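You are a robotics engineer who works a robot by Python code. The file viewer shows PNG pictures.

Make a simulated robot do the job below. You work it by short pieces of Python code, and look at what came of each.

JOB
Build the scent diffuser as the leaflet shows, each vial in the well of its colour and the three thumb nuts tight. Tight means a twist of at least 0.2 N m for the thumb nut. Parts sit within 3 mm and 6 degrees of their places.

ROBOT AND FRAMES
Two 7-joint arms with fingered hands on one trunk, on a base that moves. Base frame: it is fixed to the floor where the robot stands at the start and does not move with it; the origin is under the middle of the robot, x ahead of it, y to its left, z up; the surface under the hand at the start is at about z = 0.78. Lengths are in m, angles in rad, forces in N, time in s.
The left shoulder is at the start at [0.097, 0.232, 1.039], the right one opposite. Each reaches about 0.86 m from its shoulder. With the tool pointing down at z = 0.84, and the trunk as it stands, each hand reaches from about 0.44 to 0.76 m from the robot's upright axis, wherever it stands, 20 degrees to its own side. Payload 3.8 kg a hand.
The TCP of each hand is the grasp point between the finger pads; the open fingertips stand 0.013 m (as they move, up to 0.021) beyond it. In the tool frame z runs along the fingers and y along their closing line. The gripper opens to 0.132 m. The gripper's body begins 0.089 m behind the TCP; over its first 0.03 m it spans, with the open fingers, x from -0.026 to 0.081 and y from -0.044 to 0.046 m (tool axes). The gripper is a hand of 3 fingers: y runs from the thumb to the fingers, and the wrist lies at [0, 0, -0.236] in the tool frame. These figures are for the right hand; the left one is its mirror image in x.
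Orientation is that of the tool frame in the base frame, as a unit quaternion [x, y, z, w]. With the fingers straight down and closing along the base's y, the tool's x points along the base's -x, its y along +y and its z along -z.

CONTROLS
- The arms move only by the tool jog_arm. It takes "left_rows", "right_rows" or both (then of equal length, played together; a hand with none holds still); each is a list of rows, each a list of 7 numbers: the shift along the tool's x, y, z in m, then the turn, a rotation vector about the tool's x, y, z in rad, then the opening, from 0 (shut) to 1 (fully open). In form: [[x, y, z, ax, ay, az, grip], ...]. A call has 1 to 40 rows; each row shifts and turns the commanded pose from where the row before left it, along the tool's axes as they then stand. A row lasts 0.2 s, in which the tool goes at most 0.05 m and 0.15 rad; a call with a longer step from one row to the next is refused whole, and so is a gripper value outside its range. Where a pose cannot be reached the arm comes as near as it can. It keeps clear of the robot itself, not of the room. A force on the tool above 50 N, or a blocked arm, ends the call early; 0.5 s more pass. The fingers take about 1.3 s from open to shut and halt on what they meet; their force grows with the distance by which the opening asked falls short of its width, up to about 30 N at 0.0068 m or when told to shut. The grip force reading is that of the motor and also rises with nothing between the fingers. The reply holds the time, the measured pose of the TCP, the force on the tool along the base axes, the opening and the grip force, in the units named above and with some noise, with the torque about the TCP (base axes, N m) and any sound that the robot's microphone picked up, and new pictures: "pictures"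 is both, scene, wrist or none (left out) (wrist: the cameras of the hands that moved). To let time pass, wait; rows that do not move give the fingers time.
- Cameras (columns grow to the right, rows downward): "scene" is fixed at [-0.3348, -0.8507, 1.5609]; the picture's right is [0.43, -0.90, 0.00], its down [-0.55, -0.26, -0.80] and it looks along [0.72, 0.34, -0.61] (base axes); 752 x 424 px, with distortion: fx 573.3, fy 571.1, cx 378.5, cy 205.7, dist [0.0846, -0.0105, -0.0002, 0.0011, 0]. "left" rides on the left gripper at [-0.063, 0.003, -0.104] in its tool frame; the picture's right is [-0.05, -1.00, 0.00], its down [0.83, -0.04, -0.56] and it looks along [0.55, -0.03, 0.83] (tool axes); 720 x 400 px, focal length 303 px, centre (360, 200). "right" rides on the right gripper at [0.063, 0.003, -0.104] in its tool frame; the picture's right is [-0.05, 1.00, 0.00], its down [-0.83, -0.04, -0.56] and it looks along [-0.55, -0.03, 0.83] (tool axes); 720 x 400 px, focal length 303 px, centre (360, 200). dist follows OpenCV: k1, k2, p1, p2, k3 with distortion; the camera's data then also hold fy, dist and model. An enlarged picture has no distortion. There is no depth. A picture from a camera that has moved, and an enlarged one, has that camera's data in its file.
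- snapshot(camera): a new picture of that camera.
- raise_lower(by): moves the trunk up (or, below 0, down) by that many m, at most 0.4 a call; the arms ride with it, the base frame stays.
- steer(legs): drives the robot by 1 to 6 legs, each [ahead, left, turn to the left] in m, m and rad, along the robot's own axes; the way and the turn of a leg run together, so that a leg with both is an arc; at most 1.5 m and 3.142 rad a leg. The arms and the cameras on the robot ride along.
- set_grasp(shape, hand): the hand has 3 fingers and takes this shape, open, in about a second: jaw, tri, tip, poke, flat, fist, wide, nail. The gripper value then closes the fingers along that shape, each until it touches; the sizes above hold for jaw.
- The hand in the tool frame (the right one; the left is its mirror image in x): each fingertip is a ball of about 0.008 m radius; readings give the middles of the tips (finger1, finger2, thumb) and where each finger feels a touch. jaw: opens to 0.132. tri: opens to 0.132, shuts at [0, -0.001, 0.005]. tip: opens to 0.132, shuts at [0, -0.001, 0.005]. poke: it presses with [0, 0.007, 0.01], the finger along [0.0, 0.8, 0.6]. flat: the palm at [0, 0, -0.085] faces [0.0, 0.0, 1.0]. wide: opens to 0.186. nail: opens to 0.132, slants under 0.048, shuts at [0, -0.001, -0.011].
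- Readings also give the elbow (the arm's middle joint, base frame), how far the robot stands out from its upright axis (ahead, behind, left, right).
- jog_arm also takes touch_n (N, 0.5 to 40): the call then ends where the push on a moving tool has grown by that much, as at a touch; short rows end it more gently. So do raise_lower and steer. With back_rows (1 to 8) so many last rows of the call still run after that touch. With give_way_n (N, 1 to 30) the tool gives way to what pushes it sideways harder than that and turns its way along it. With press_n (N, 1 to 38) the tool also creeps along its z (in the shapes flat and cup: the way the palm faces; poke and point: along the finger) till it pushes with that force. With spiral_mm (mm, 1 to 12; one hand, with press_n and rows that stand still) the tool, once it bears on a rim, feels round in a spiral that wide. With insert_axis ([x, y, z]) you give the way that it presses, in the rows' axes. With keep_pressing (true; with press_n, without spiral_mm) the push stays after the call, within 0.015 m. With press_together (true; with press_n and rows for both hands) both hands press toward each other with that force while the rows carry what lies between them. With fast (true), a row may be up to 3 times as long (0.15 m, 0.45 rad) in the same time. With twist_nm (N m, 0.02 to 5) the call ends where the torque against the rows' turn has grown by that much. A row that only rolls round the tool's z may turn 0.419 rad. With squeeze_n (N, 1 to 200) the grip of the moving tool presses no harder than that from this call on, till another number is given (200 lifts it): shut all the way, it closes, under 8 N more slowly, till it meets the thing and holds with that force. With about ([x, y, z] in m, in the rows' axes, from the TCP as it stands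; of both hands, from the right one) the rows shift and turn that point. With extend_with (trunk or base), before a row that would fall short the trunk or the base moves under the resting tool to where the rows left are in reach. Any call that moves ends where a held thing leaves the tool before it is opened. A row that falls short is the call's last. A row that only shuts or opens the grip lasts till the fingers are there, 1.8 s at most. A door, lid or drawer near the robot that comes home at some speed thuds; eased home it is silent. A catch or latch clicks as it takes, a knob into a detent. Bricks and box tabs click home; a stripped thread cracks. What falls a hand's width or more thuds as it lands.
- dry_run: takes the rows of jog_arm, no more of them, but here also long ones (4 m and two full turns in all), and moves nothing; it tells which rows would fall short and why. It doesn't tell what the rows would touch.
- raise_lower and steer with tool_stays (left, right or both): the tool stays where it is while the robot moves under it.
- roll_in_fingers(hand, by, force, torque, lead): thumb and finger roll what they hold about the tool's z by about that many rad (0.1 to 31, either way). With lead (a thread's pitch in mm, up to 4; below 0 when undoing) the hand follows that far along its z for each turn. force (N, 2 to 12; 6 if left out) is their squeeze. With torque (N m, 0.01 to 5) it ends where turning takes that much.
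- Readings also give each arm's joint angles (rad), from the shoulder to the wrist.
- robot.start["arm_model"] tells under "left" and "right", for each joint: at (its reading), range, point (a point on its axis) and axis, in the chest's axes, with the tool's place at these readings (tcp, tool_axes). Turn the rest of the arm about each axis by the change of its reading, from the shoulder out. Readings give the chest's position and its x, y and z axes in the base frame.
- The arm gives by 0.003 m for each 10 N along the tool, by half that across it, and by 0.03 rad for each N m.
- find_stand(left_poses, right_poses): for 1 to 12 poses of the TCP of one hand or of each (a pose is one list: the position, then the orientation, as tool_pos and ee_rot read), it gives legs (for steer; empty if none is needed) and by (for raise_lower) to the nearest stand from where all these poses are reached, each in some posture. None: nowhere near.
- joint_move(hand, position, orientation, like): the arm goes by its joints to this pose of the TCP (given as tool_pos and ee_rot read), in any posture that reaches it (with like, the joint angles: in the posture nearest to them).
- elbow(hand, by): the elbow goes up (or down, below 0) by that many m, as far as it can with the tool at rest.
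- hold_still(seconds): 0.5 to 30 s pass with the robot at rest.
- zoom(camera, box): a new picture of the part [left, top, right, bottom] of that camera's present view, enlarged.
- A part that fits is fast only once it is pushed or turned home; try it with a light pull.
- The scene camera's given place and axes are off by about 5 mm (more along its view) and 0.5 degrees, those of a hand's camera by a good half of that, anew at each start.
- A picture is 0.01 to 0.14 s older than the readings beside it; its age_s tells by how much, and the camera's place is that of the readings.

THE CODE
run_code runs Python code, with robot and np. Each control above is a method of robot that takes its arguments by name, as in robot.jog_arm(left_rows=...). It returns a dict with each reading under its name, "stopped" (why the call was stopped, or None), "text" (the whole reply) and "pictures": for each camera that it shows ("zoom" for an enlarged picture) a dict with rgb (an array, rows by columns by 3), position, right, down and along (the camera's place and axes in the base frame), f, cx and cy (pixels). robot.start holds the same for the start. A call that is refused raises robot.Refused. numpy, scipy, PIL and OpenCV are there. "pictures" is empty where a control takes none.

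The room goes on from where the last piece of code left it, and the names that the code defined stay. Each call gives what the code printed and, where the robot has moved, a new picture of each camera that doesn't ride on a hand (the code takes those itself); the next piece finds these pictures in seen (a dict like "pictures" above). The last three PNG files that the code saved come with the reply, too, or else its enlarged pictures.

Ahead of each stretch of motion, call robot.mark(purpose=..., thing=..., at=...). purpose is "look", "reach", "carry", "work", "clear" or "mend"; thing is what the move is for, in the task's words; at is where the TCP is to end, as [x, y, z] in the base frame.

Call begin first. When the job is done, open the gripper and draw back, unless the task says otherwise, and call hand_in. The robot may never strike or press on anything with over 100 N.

Request:
begin()

```text
The code runs in /workdir/runs/start0.
clock: 0.0
left_tool_pos: [0.3658, -0.0733, 1.0597]
left_ee_rot: [0.0, 1.0, 0.0, 0.0]
left_force: [-0.6, -0.6, -0.5]
left_wrist_torque: [-0.01, -0.01, 0.0]
left_finger_gap: 0.1321
left_finger_force: 0.0
left_shape: jaw
left_fingertips: [[-0.012, 0.0729, 0.0054], [0.0124, 0.074, 0.0051], [0.0002, -0.0747, 0.0039]]
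left_joint angles: [2.503, 0.532, -0.99, 1.571, -1.129, 1.934, 0.182]
left_elbow: [0.388, 0.1989, 1.1781]
right_tool_pos: [0.3758, -0.4278, 0.9906]
right_ee_rot: [0.0, 1.0, 0.0, 0.0]
right_force: [0.5, -0.1, 0.1]
right_wrist_torque: [0.0, -0.02, -0.01]
right_finger_gap: 0.1319
right_finger_force: 0.1
right_shape: jaw
right_fingertips: [[0.0119, 0.0745, 0.0044], [-0.0129, 0.074, 0.0045], [-0.0006, -0.0745, 0.0038]]
right_joint angles: [0.953, 2.485, -0.412, 1.918, -0.763, 1.422, 1.754]
right_elbow: [0.0775, -0.4607, 1.2485]
trunk travel left (down, up): [-0.325, 0.157]
robot x, y, heading: [-0.0001, -0.0011, 0.001]
stands out: [0.455, 0.283, 0.296, 0.534]
chest position: [0.0511, 0.0005, 1.0241]
chest axes: [[0.8578, 0.0, -0.514], [0.0, 1.0, 0.0], [0.514, 0.0, 0.8578]]
at 0 s; pictures: scene
```

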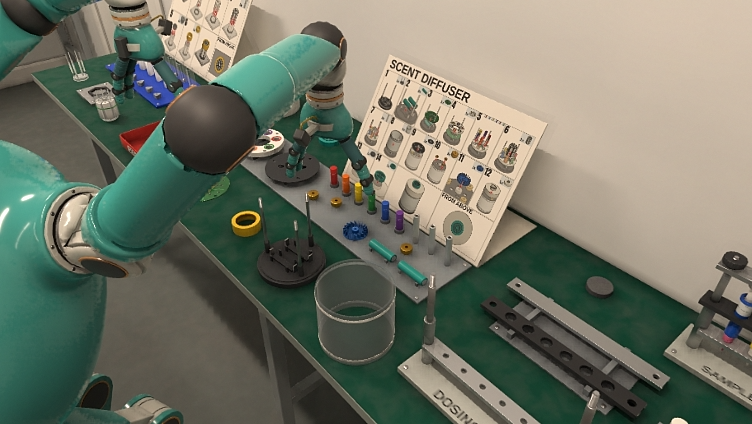

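```python
from PIL import Image
import cv2, json
print(robot.start.keys())
print(robot.start['arm_model'])
def save(p,name):
    Image.fromarray(p['rgb']).save(name)
r=robot.zoom(camera='scene',box=[350,45,560,275]); print(r['text']); p=r['pictures']['zoom']; print({k:v for k,v in p.items() if k!='rgb'},p['rgb'].shape); save(p,'z1.png')
for c in ['left','right']:
    r=robot.snapshot(camera=c); p=r['pictures'][c]; print({k:v for k,v in p.items() if k!='rgb'}); save(p,c+'.png')
```

```text
dict_keys(['stopped', 'text', 'clock', 'left_tool_pos', 'left_ee_rot', 'left_force', 'left_wrist_torque', 'left_finger_gap', 'left_finger_force', 'left_shape', 'left_fingertips', 'left_joint angles', 'left_elbow', 'right_tool_pos', 'right_ee_rot', 'right_force', 'right_wrist_torque', 'right_finger_gap', 'right_finger_force', 'right_shape', 'right_fingertips', 'right_joint angles', 'right_elbow', 'trunk travel left (down, up)', 'robot x, y, heading', 'stands out', 'chest position', 'chest axes', 'pictures', 'arm_model'])
{'left': {'at': [2.5021, 0.5318, -0.98925, 1.57149, -1.12853, 1.9347, 0.18064], 'range': [[-1.15192, 2.96706], [-0.40143, 2.56563], [-2.56563, 2.56563], [0.03491, 2.51327], [-2.86234, 2.86234], [-2.00713, 2.00713], [-3.00197, 3.00197]], 'point': [[0.02, 0.1739, 0.0], [0.0322, 0.232, 0.0351], [0.0884, 0.231, 0.1138], [0.2098, 0.2012, 0.304], [0.1959, 0.1133, 0.349], [0.1298, -0.0727, 0.3934], [0.158, -0.0727, 0.3463]], 'axis': [[0.0, -0.9553, -0.2955], [-0.8024, -0.1764, 0.5702], [-0.5809, 0.0112, -0.8139], [0.7458, -0.3934, -0.5377], [0.3266, 0.9193, -0.2195], [0.8439, -0.1791, 0.5057], [-0.514, 0.0003, 0.8578]], 'slides': [False, False, False, False, False, False, False], 'tcp': [0.2512, -0.0728, 0.1907], 'tool_axes': [[-0.8578, -0.0006, -0.514], [-0.0003, 1.0, -0.0006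], [0.514, -0.0003, -0.8578]]}, 'right': {'at': [0.9526, 2.48483, -0.41137, 1.91847, -0.76288, 1.42297, 1.75458], 'range': [[-1.15192, 2.96706], [-0.40143, 2.56563], [-2.56563, 2.56563], [0.03491, 2.51327], [-2.86234, 2.86234], [-2.00713, 2.00713], [-3.00197, 3.00197]], 'point': [[0.02, -0.1739, 0.0], [0.0366, -0.2404, 0.0082], [-0.0088, -0.3064, 0.0624], [-0.0912, -0.4619, 0.2067], [-0.0096, -0.4643, 0.2639], [0.1746, -0.4278, 0.3396], [0.2028, -0.4278, 0.2924]], 'axis': [[0.0, -0.9553, 0.2955], [-0.5796, -0.2408, -0.7785], [-0.4696, -0.6821, 0.5606], [-0.3788, 0.7291, 0.57], [0.9098, 0.1804, 0.3738], [-0.1565, 0.9832, -0.0937], [0.5142, 0.0001, -0.8576]], 'slides': [False, False, False, False, False, False, False], 'tcp': [0.2961, -0.4277, 0.1369], 'tool_axes': [[-0.8576, 0.0004, -0.5142], [0.0003, 1.0, 0.0003], [0.5142, 0.0001, -0.8576]]}}
1.83 times; it has an f, cx and cy of its own
{'position': array([-0.3348, -0.8507,  1.5609]), 'right': array([ 0.4333, -0.9012,  0.    ]), 'down': array([-0.5463, -0.2627, -0.7953]), 'along': array([ 0.7168,  0.3446, -0.6062]), 'f': 1049.9, 'cx': 237.4, 'cy': 293.3, 'age_s': 0.03} (421, 752, 3)
{'position': array([ 0.4276, -0.0696,  1.1635]), 'right': array([ 5.310e-02, -9.986e-01, -6.000e-04]), 'down': array([-0.831 , -0.0446,  0.5545]), 'along': array([-0.5537, -0.0289, -0.8323]), 'f': 303.4, 'cx': 360.0, 'cy': 200.0, 'age_s': 0.046}
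{'position': array([ 0.3121, -0.4246,  1.0953]), 'right': array([ 5.150e-02,  9.986e-01, -8.000e-04]), 'down': array([ 0.8311, -0.0424,  0.5546]), 'along': array([ 0.5538, -0.0292, -0.8321]), 'f': 303.4, 'cx': 360.0, 'cy': 200.0, 'age_s': 0.033}
at 0 s; pictures: z1.png, left.png, right.png
```

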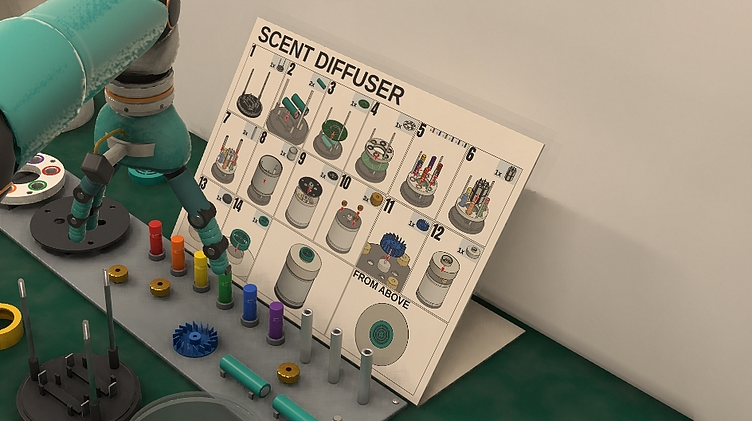

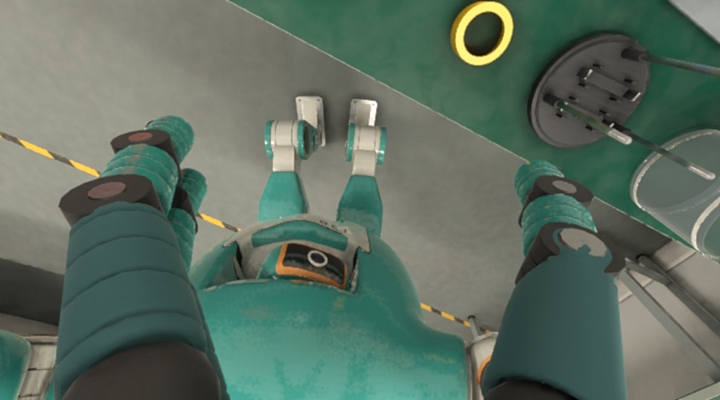

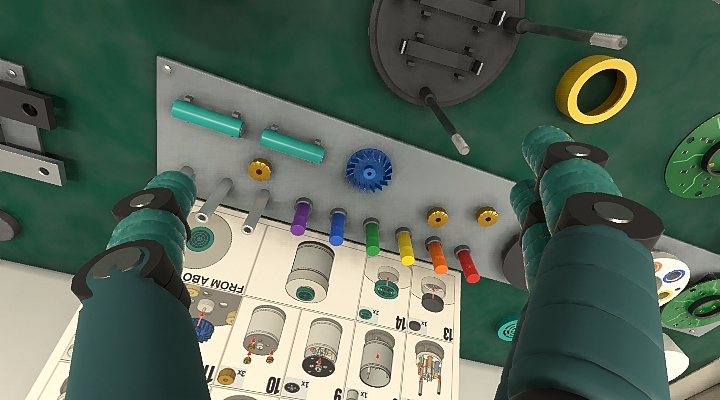

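```python
def zoom(cam,box,name=None,rot=False):
    r=robot.zoom(camera=cam,box=box); p=r['pictures']['zoom']
    if name:
        im=Image.fromarray(p['rgb'])
        if rot: im=im.rotate(180)
        im.save(name)
    return p
p=zoom('scene',[370,65,470,135],'z1.png')
p=zoom('scene',[430,95,545,175],'z2.png')
p=zoom('scene',[355,115,465,190],'z3.png')
```

```text
at 0 s; pictures: z1.png, z2.png, z3.png
```

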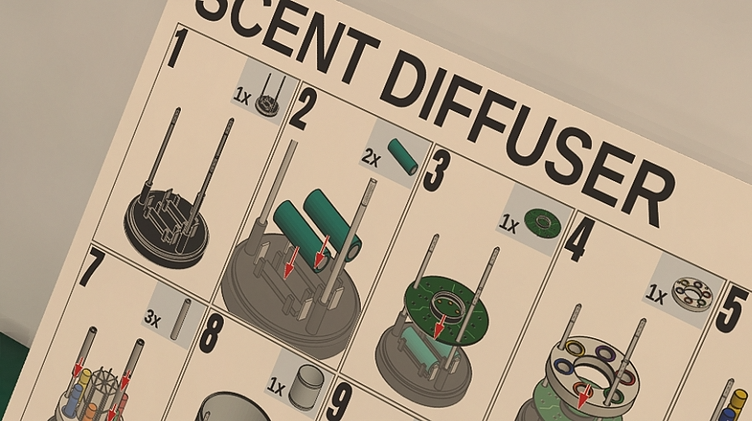

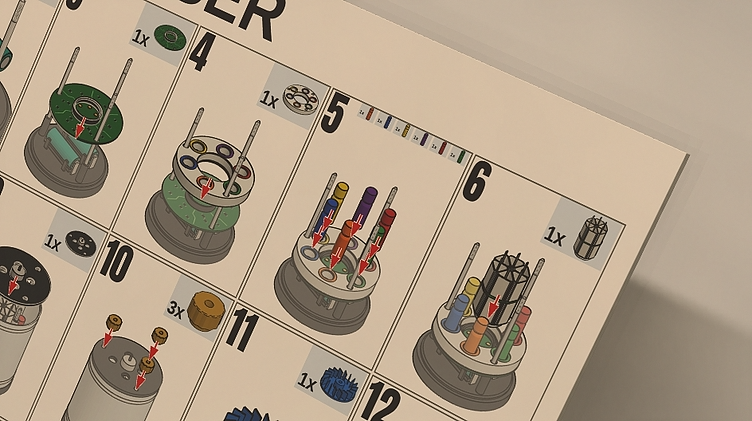

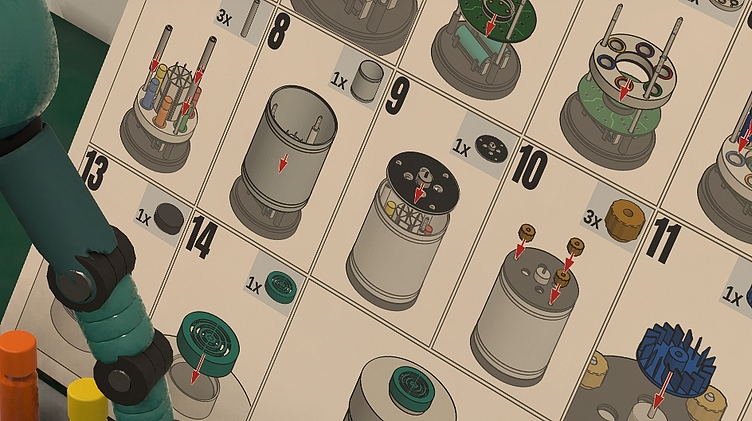

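```python
p=zoom('scene',[415,150,525,255],'z1.png')
p=zoom('right',[160,200,480,400],'z2.png',rot=True)
p=zoom('scene',[170,110,330,220],'z3.png')
```

```text
at 0 s; pictures: z1.png, z2.png, z3.png
```

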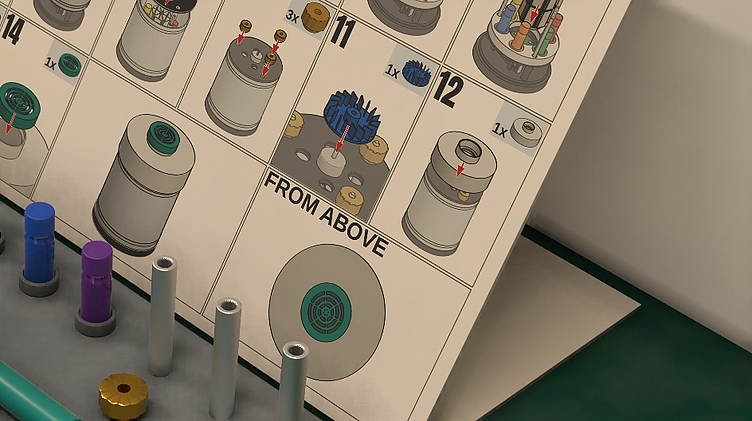

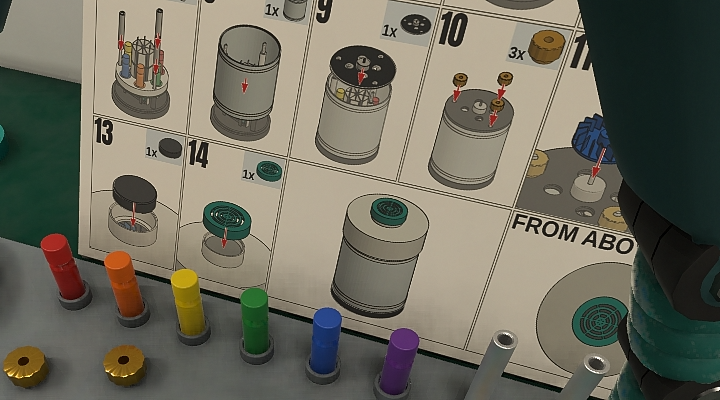

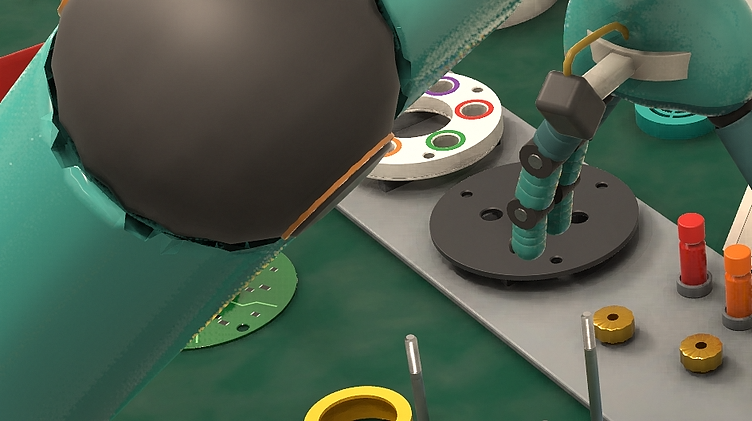

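```python
p=zoom('scene',[30,30,230,170],'z1.png')
p=zoom('right',[560,100,720,400],'z2.png',rot=True)
p=zoom('scene',[240,180,420,310],'z3.png')
```

```text
at 0 s; pictures: z1.png, z2.png, z3.png
```

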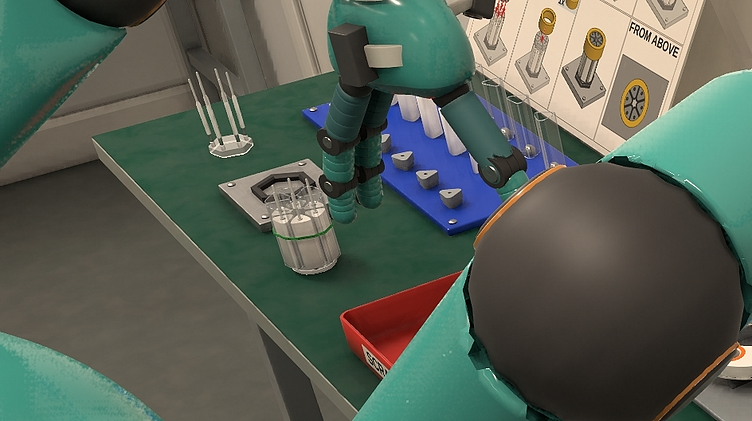

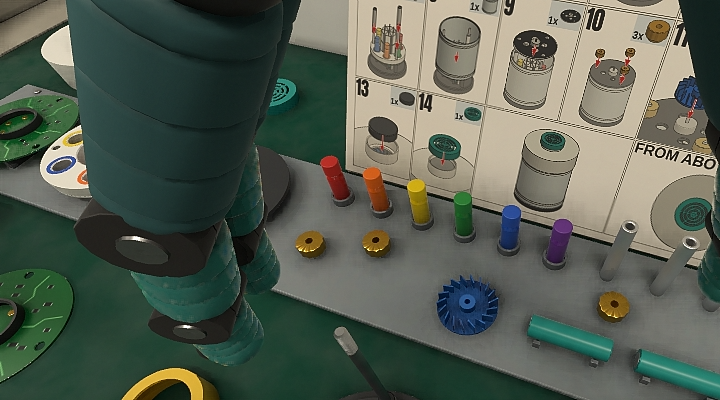

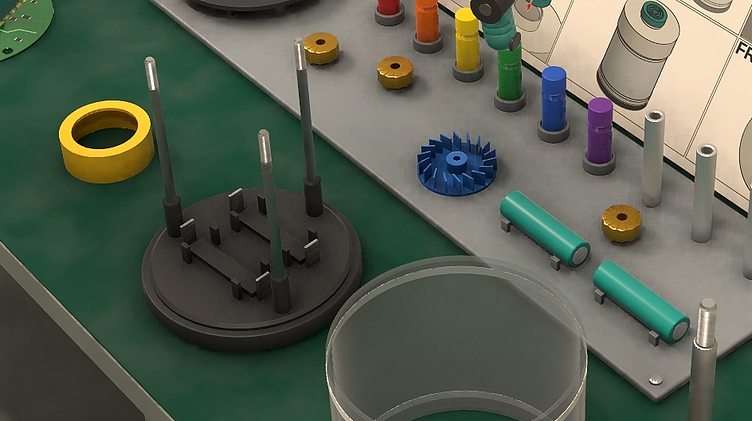

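```python
p=zoom('scene',[450,230,752,424],'z1.png')
p=zoom('right',[340,0,650,170],'z2.png')
p=zoom('left',[490,10,720,200],'z3.png')
```

```text
at 0 s; pictures: z1.png, z2.png, z3.png
```

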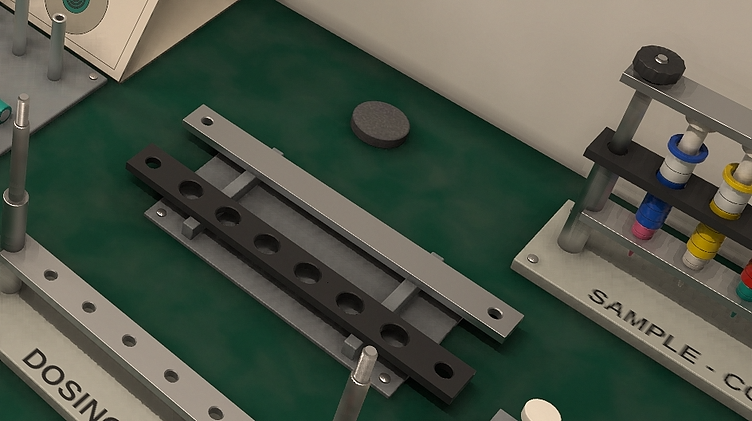

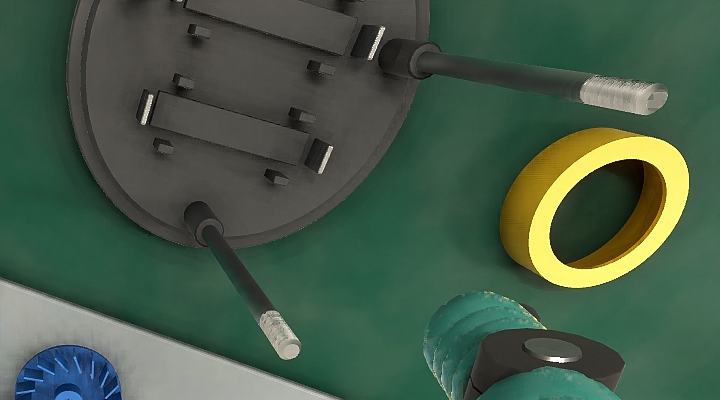

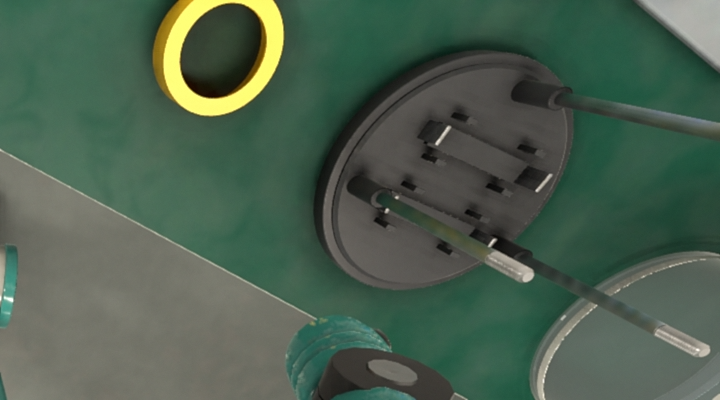

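```python
from scipy.spatial.transform import Rotation as Rot
from scipy.optimize import least_squares
np.set_printoptions(precision=4,suppress=True,linewidth=150)
def snap(c,name=None):
    p=robot.snapshot(camera=c)['pictures'][c]
    if name: save(p,name)
    return p
def ray(p,u,v):
    if 'dist' in p and p['dist'] is not None:
        K=np.array([[p['f'],0,p['cx']],[0,p.get('fy',p['f']),p['cy']],[0,0,1.]])
        x,y=cv2.undistortPoints(np.array([[[u,v]]],float),K,np.array(p['dist'],float))[0,0]
    else:
        x=(u-p['cx'])/p['f']; y=(v-p['cy'])/p['f']
    d=x*np.array(p['right'])+y*np.array(p['down'])+np.array(p['along'])
    return np.array(p['position']),d/np.linalg.norm(d)
def onz(p,u,v,z):
    o,d=ray(p,u,v); return o+d*(z-o[2])/d[2]
def proj(p,X):
    X=np.atleast_2d(X)-np.array(p['position'])
    c=np.stack([X@p['right'],X@p['down'],X@p['along']],-1)
    x=c[:,0]/c[:,2]; y=c[:,1]/c[:,2]
    if 'dist' in p and p['dist'] is not None:
        k1,k2,p1,p2,k3=p['dist']; r2=x*x+y*y; g=1+k1*r2+k2*r2**2+k3*r2**3
        x,y=x*g+2*p1*x*y+p2*(r2+2*x*x), y*g+p1*(r2+2*y*y)+2*p2*x*y
    return np.stack([p['f']*x+p['cx'],p.get('fy',p['f'])*y+p['cy']],-1)
def tri(obs):
    A=np.zeros((3,3));b=np.zeros(3);R=[]
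    for p,u,v in obs:
        o,d=ray(p,u,v); M=np.eye(3)-np.outer(d,d); A+=M;b+=M@o;R.append((o,M))
    X=np.linalg.solve(A,b); return X,[round(float(np.linalg.norm(M@(X-o)))*1000,1) for o,M in R]
S0=snap('scene'); L0=snap('left'); R0=snap('right')
print({k:v for k,v in S0.items() if k!='rgb'})
zs=zoom('scene',[240,180,420,310]); zr=zoom('right',[340,0,650,170]); zl=zoom('left',[490,10,720,200])
# rod tips
print('A',tri([(zs,151,59),(zr,657,97),(zl,527,275)]))
print('B',tri([(zs,299,40),(zr,289,349)]))
print('C',tri([(zs,264,132),(zl,704,351)]))
print('A rl',tri([(zr,657,97),(zl,527,275)]))
print('yellow ring',tri([(zs,105,124),(zr,609,214),(zl,224,49)]))
print('tray screw',tri([(zs,655,380),(R0,167,68)]))
print('nut3',tri([(zs,622,216),(R0,259,170)]))
print('nut2',tri([(zs,394,66),(R0,438,217)]))
print('nut1',tri([(zs,320,42),(R0,488,217)]))
print('fan',tri([(zs,456,157),(R0,370,174)]))
```

```text
{'position': array([-0.3348, -0.8507,  1.5609]), 'right': array([ 0.4333, -0.9012,  0.    ]), 'down': array([-0.5463, -0.2627, -0.7953]), 'along': array([ 0.7168,  0.3446, -0.6062]), 'f': 573.3, 'cx': 378.5, 'cy': 205.7, 'fy': 571.1, 'dist': array([ 0.0846, -0.0105, -0.0002,  0.0011,  0.    ]), 'model': 'radial', 'age_s': 0.03}
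A (array([ 0.3384, -0.2922,  0.9291]), [6.0, 4.5, 4.2])
B (array([ 0.3824, -0.3651,  0.9393]), [6.1, 6.1])
C (array([ 0.3118, -0.3813,  0.9307]), [3.3, 3.3])
A rl (array([ 0.3389, -0.2964,  0.9267]), [2.1, 2.1])
yellow ring (array([ 0.3992, -0.1972,  0.8047]), [7.9, 5.5, 5.5])
tray screw (array([ 0.3533, -0.6002,  0.7985]), [3.8, 3.8])
nut3 (array([ 0.4523, -0.5351,  0.817 ]), [2.5, 2.5])
nut2 (array([ 0.5099, -0.3481,  0.8316]), [4.4, 4.4])
nut1 (array([ 0.5161, -0.2898,  0.8275]), [5.9, 5.9])
fan (array([ 0.4615, -0.4193,  0.8159]), [4.8, 4.8])
at 0 s; pictures: 020_zoom.png, 021_zoom.png, 022_zoom.png
```

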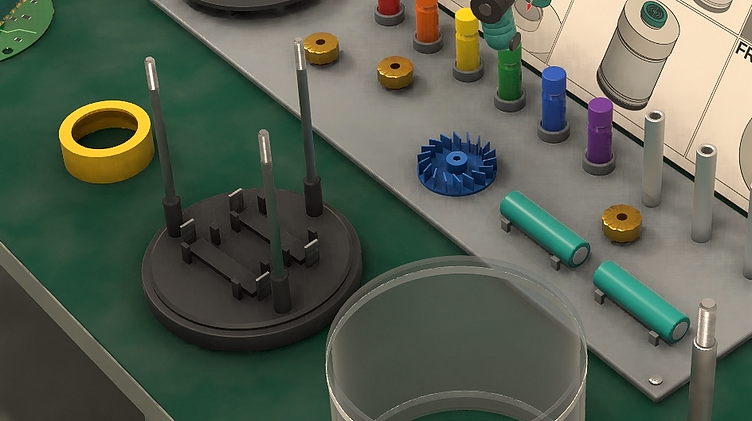

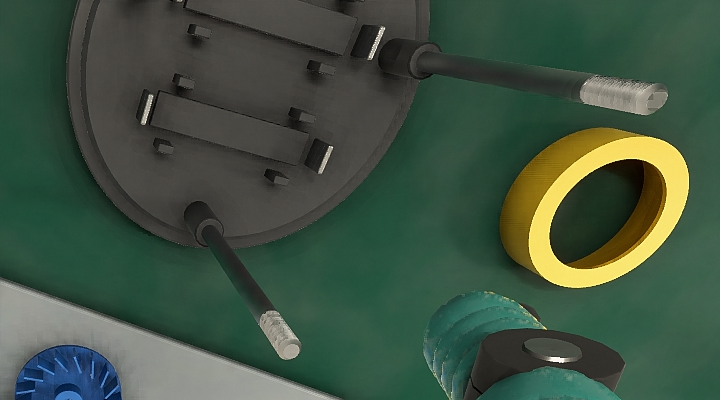

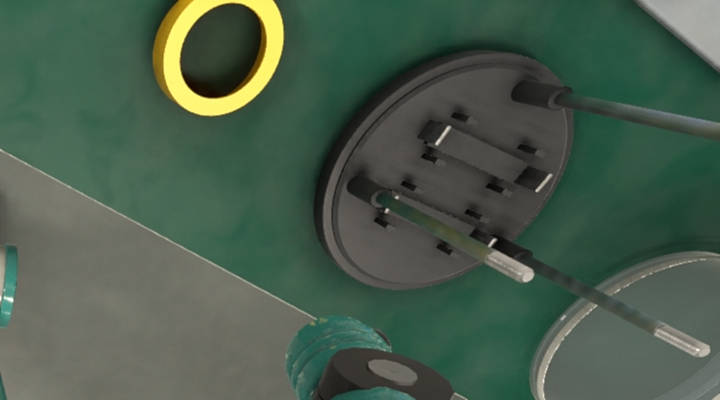

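```python
def ortho(p,x0,x1,y0,y1,z,res=0.001,grid=0.05):
    # image up = +x, image left = +y
    xs=np.arange(x1,x0,-res); ys=np.arange(y1,y0,-res)
    X,Y=np.meshgrid(xs,ys,indexing='ij')
    P=np.stack([X.ravel(),Y.ravel(),np.full(X.size,z)],-1)
    uv=proj(p,P).astype(np.float32)
    dep=(P-p['position'])@p['along']; uv[dep<0.01]=-10
    im=cv2.remap(p['rgb'],uv[:,0].reshape(X.shape),uv[:,1].reshape(X.shape),cv2.INTER_CUBIC)
    im=np.ascontiguousarray(im)
    if grid:
        for x in np.arange(np.ceil(x0/grid)*grid,x1,grid):
            r=int(round((x1-x)/res)); cv2.line(im,(0,r),(12,r),(255,255,0),1); cv2.putText(im,'%.3f'%x,(14,r+4),0,0.35,(255,255,0),1)
            for y in np.arange(np.ceil(y0/grid)*grid,y1,grid):
                c=int(round((y1-y)/res)); cv2.drawMarker(im,(c,r),(255,255,0),cv2.MARKER_CROSS,5,1)
        for y in np.arange(np.ceil(y0/grid)*grid,y1,grid):
            c=int(round((y1-y)/res)); cv2.putText(im,'%.3f'%y,(c-18,12),0,0.35,(255,255,0),1)
    return im
Image.fromarray(ortho(S0,0.0,1.1,-1.1,0.9,0.785,0.0015,0.1)).save('z1.png')
Image.fromarray(ortho(R0,0.2,0.9,-0.9,0.4,0.785,0.001,0.1)).save('z2.png')
Image.fromarray(ortho(L0,0.0,0.7,-0.8,0.4,0.785,0.001,0.1)).save('z3.png')
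```

```text
at 0 s; pictures: z1.png, z2.png, z3.png
```

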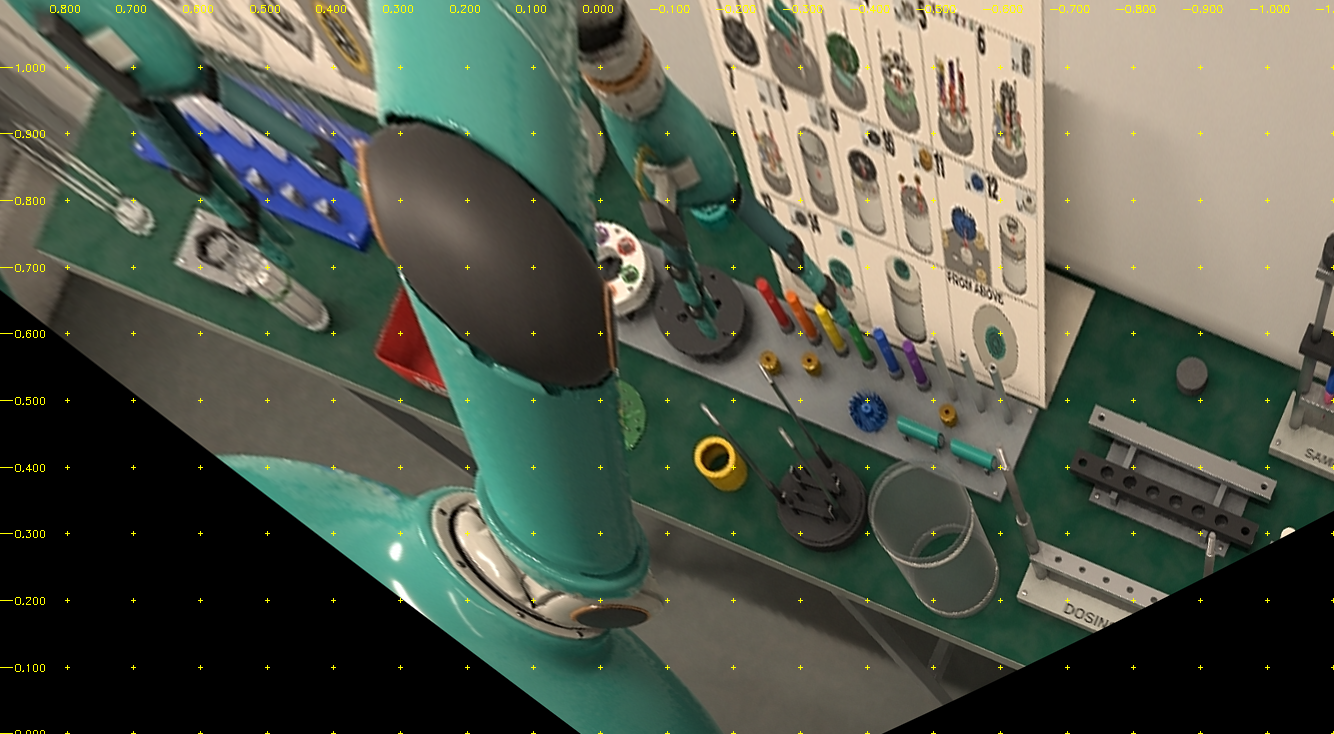

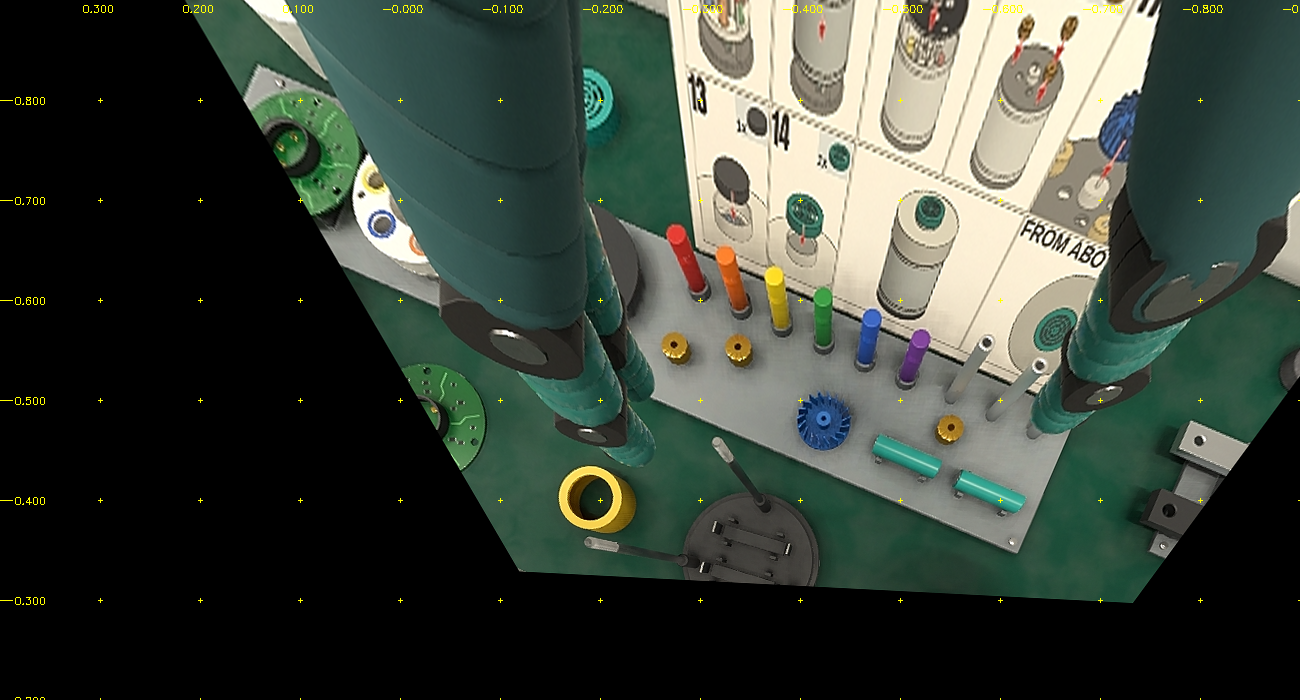

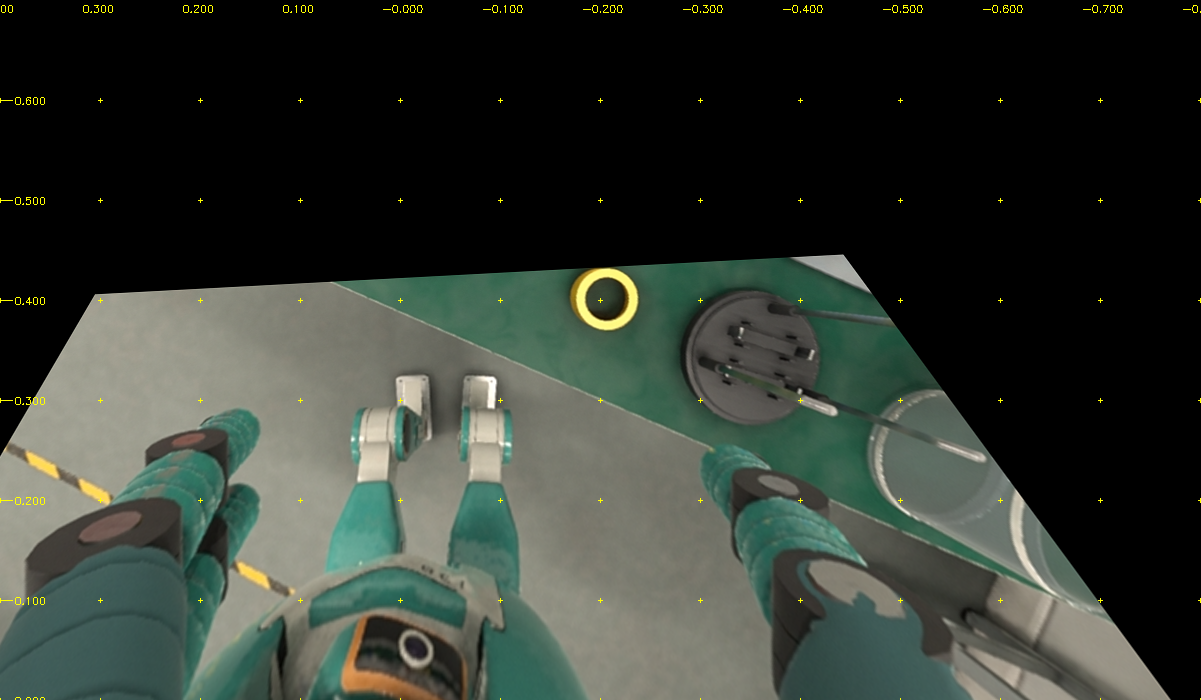

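```python
def zoomup(cam,box,name,s=2,rot=False,crop=None):
    p=zoom(cam,box); im=p['rgb']
    if crop: im=im[crop[1]:crop[3],crop[0]:crop[2]]
    im=Image.fromarray(im); im=im.resize((im.width*s,im.height*s),Image.LANCZOS)
    if rot: im=im.rotate(180)
    im.save(name); return p
p=zoomup('scene',[375,72,445,130],'z1.png'); print(p['f'])
p=zoomup('scene',[440,105,520,175],'z2.png'); print(p['f'])
p=zoomup('right',[160,85,340,185],'z3.png',rot=True); print(p['f'])
```

```text
4172.8
3443.0
1213.7
at 0 s; pictures: z1.png, z2.png, z3.png
```

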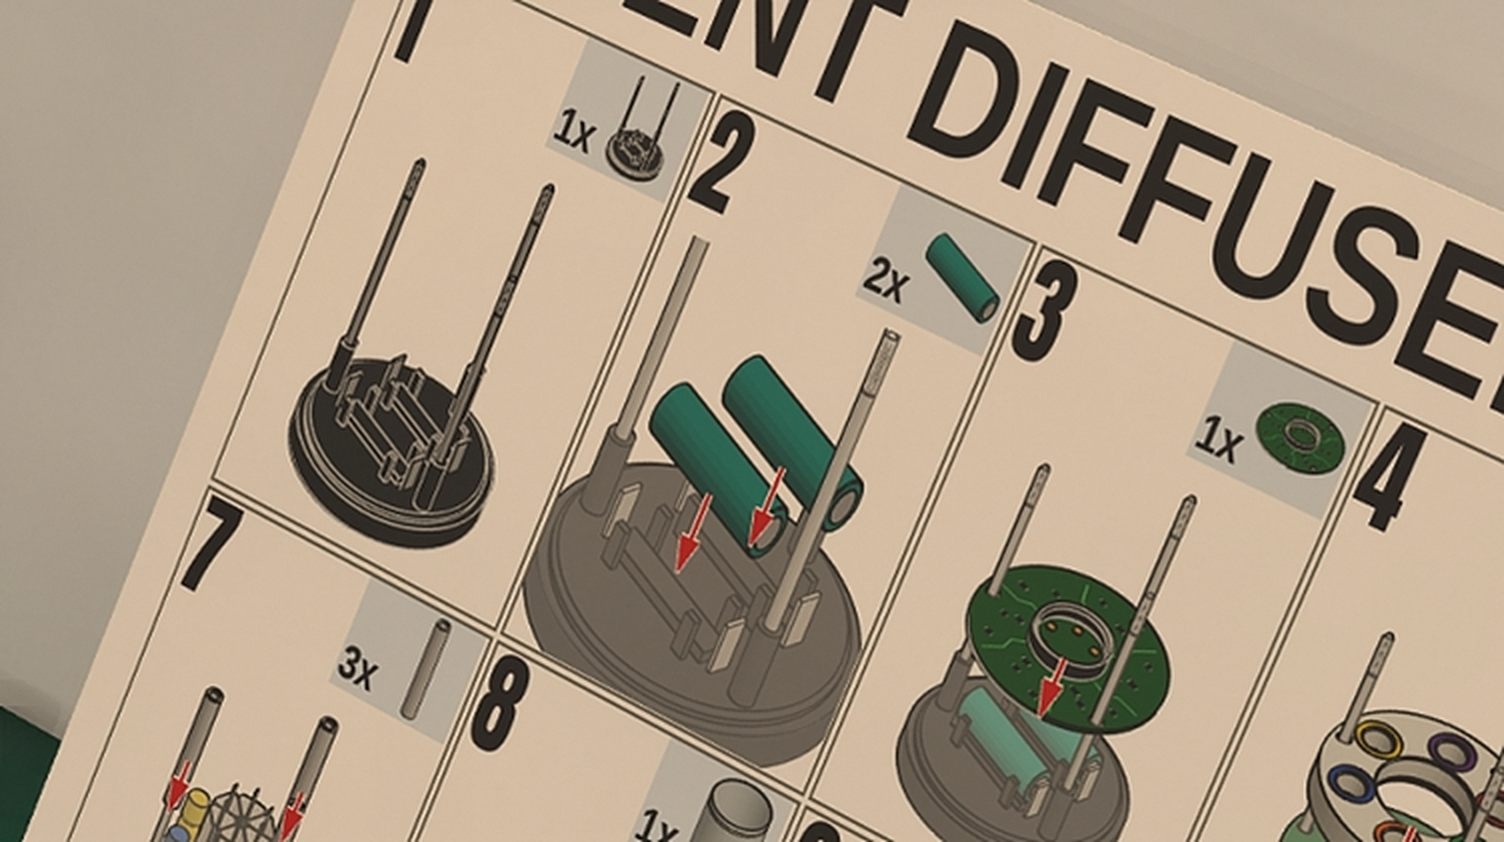

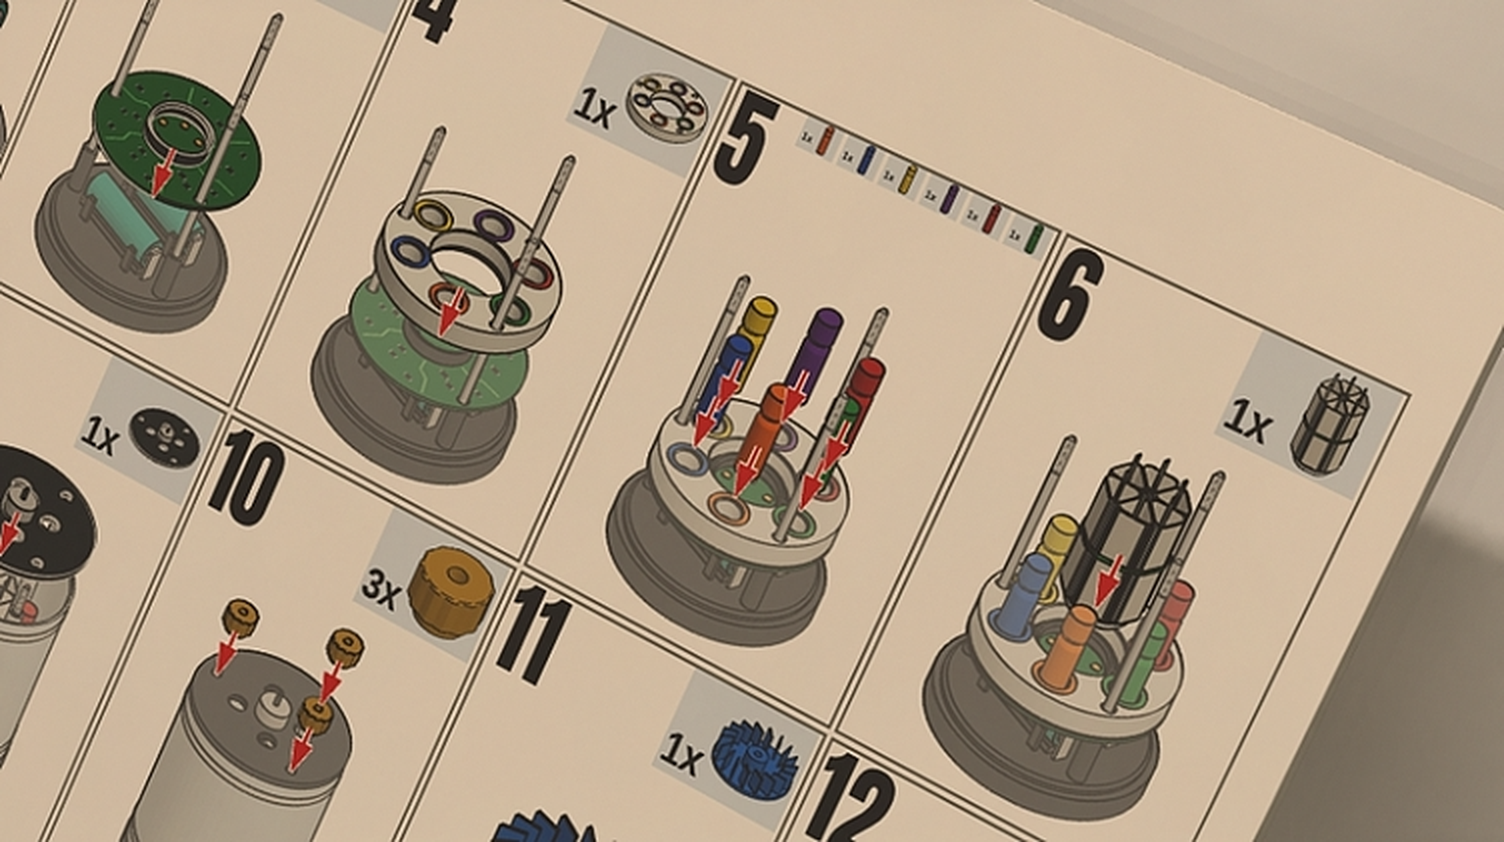

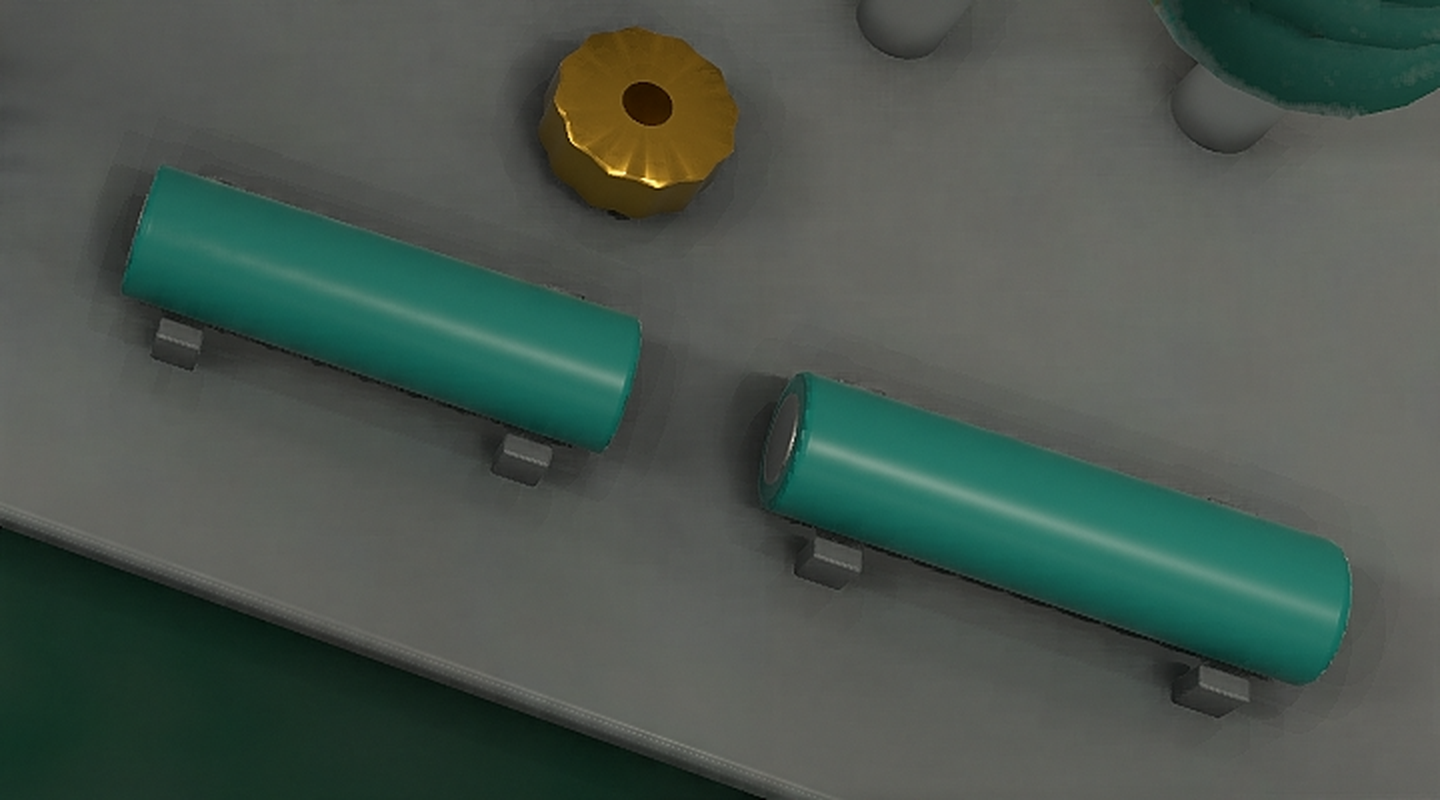

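```python
import time,pickle,os
VIEWS={}
LAST=dict(robot.start)
def pose(hand,r=None):
    r=r or LAST
    return np.array(r[hand+'_tool_pos']),Rot.from_quat(r[hand+'_ee_rot'])
def hires(cam,k=3,name=None,region=None):
    W,H=(752,424) if cam=='scene' else (720,400)
    f0,cx0,cy0=(573.3,378.5,205.7) if cam=='scene' else (303.4,360.,200.)
    x0,y0,x1,y1=region or (0,0,W,H)
    tw,th=W/k,H/k
    nx=int(np.ceil((x1-x0)/(tw*0.96)-0.06)); ny=int(np.ceil((y1-y0)/(th*0.96)-0.06))
    nx=max(nx,1);ny=max(ny,1)
    xs=np.linspace(x0,max(x0,x1-tw),nx); ys=np.linspace(y0,max(y0,y1-th),ny)
    OW,OH=int((x1-x0)*k),int((y1-y0)*k)
    f=f0*k; cx=(cx0-x0)*k; cy=(cy0-y0)*k
    acc=np.zeros((OH,OW,3),np.float32); ws=np.zeros((OH,OW),np.float32); ps=[]; rs=[]
    for y in ys:
        for x in xs:
            x=min(x,W-tw); y=min(y,H-th)
            r=robot.zoom(camera=cam,box=[float(x),float(y),float(x+tw),float(y+th)]); p=r['pictures']['zoom']; ps.append(p); rs.append(r)
            s=f/p['f']; M=np.array([[s,0,cx-s*p['cx']],[0,s,cy-s*p['cy']]])
            h,w=p['rgb'].shape[:2]
            wt=np.minimum.outer(np.minimum(np.arange(h)+1,h-np.arange(h)),np.minimum(np.arange(w)+1,w-np.arange(w))).astype(np.float32).clip(0,10)
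            wi=cv2.warpAffine(wt,M,(OW,OH))
            acc+=cv2.warpAffine(p['rgb'].astype(np.float32),M,(OW,OH),flags=cv2.INTER_CUBIC,borderMode=cv2.BORDER_REPLICATE)*wi[...,None]; ws+=wi
    im=(acc/np.maximum(ws,1e-6)[...,None]).clip(0,255).astype(np.uint8)
    v=dict(rgb=im,f=f,cx=cx,cy=cy,cam=cam)
    for key in ['position','right','down','along']: v[key]=np.mean([p[key] for p in ps],0)
    v['spread']=np.std([p['position'] for p in ps],0)
    if name: VIEWS[name]=v
    return v,rs
t=time.time()
v,rs=hires('right',3,'R0'); print(time.time()-t,v['spread'],rs[0].keys(),rs[0]['text'])
print([ (p['pictures']['zoom']['f'],p['pictures']['zoom']['cx'],p['pictures']['zoom']['cy']) for p in rs])
v,rs=hires('left',3,'L0'); v,rs=hires('scene',3,'S0'); print(time.time()-t)
save(VIEWS['R0'],'z1.png'); save(VIEWS['S0'],'z2.png')
print(robot.snapshot(camera='right')['text'])
```

```text
13.917676210403442 [0. 0. 0.] dict_keys(['stopped', 'text', '3.00 times; it has an f, cx and cy of its own', 'pictures']) 3.00 times; it has an f, cx and cy of its own
[(910.3, 1080.0, 600.0), (910.3, 600.0, 600.0), (910.3, 120.0, 600.0), (910.3, -360.0, 600.0), (910.3, 1080.0, 333.3), (910.3, 600.0, 333.3), (910.3, 120.0, 333.3), (910.3, -360.0, 333.3), (910.3, 1080.0, 66.6), (910.3, 600.0, 66.6), (910.3, 120.0, 66.6), (910.3, -360.0, 66.6), (910.3, 1080.0, -200.0), (910.3, 600.0, -200.0), (910.3, 120.0, -200.0), (910.3, -360.0, -200.0)]
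40.99533152580261
taken
at 0 s; pictures: none, as the robot has not moved
```

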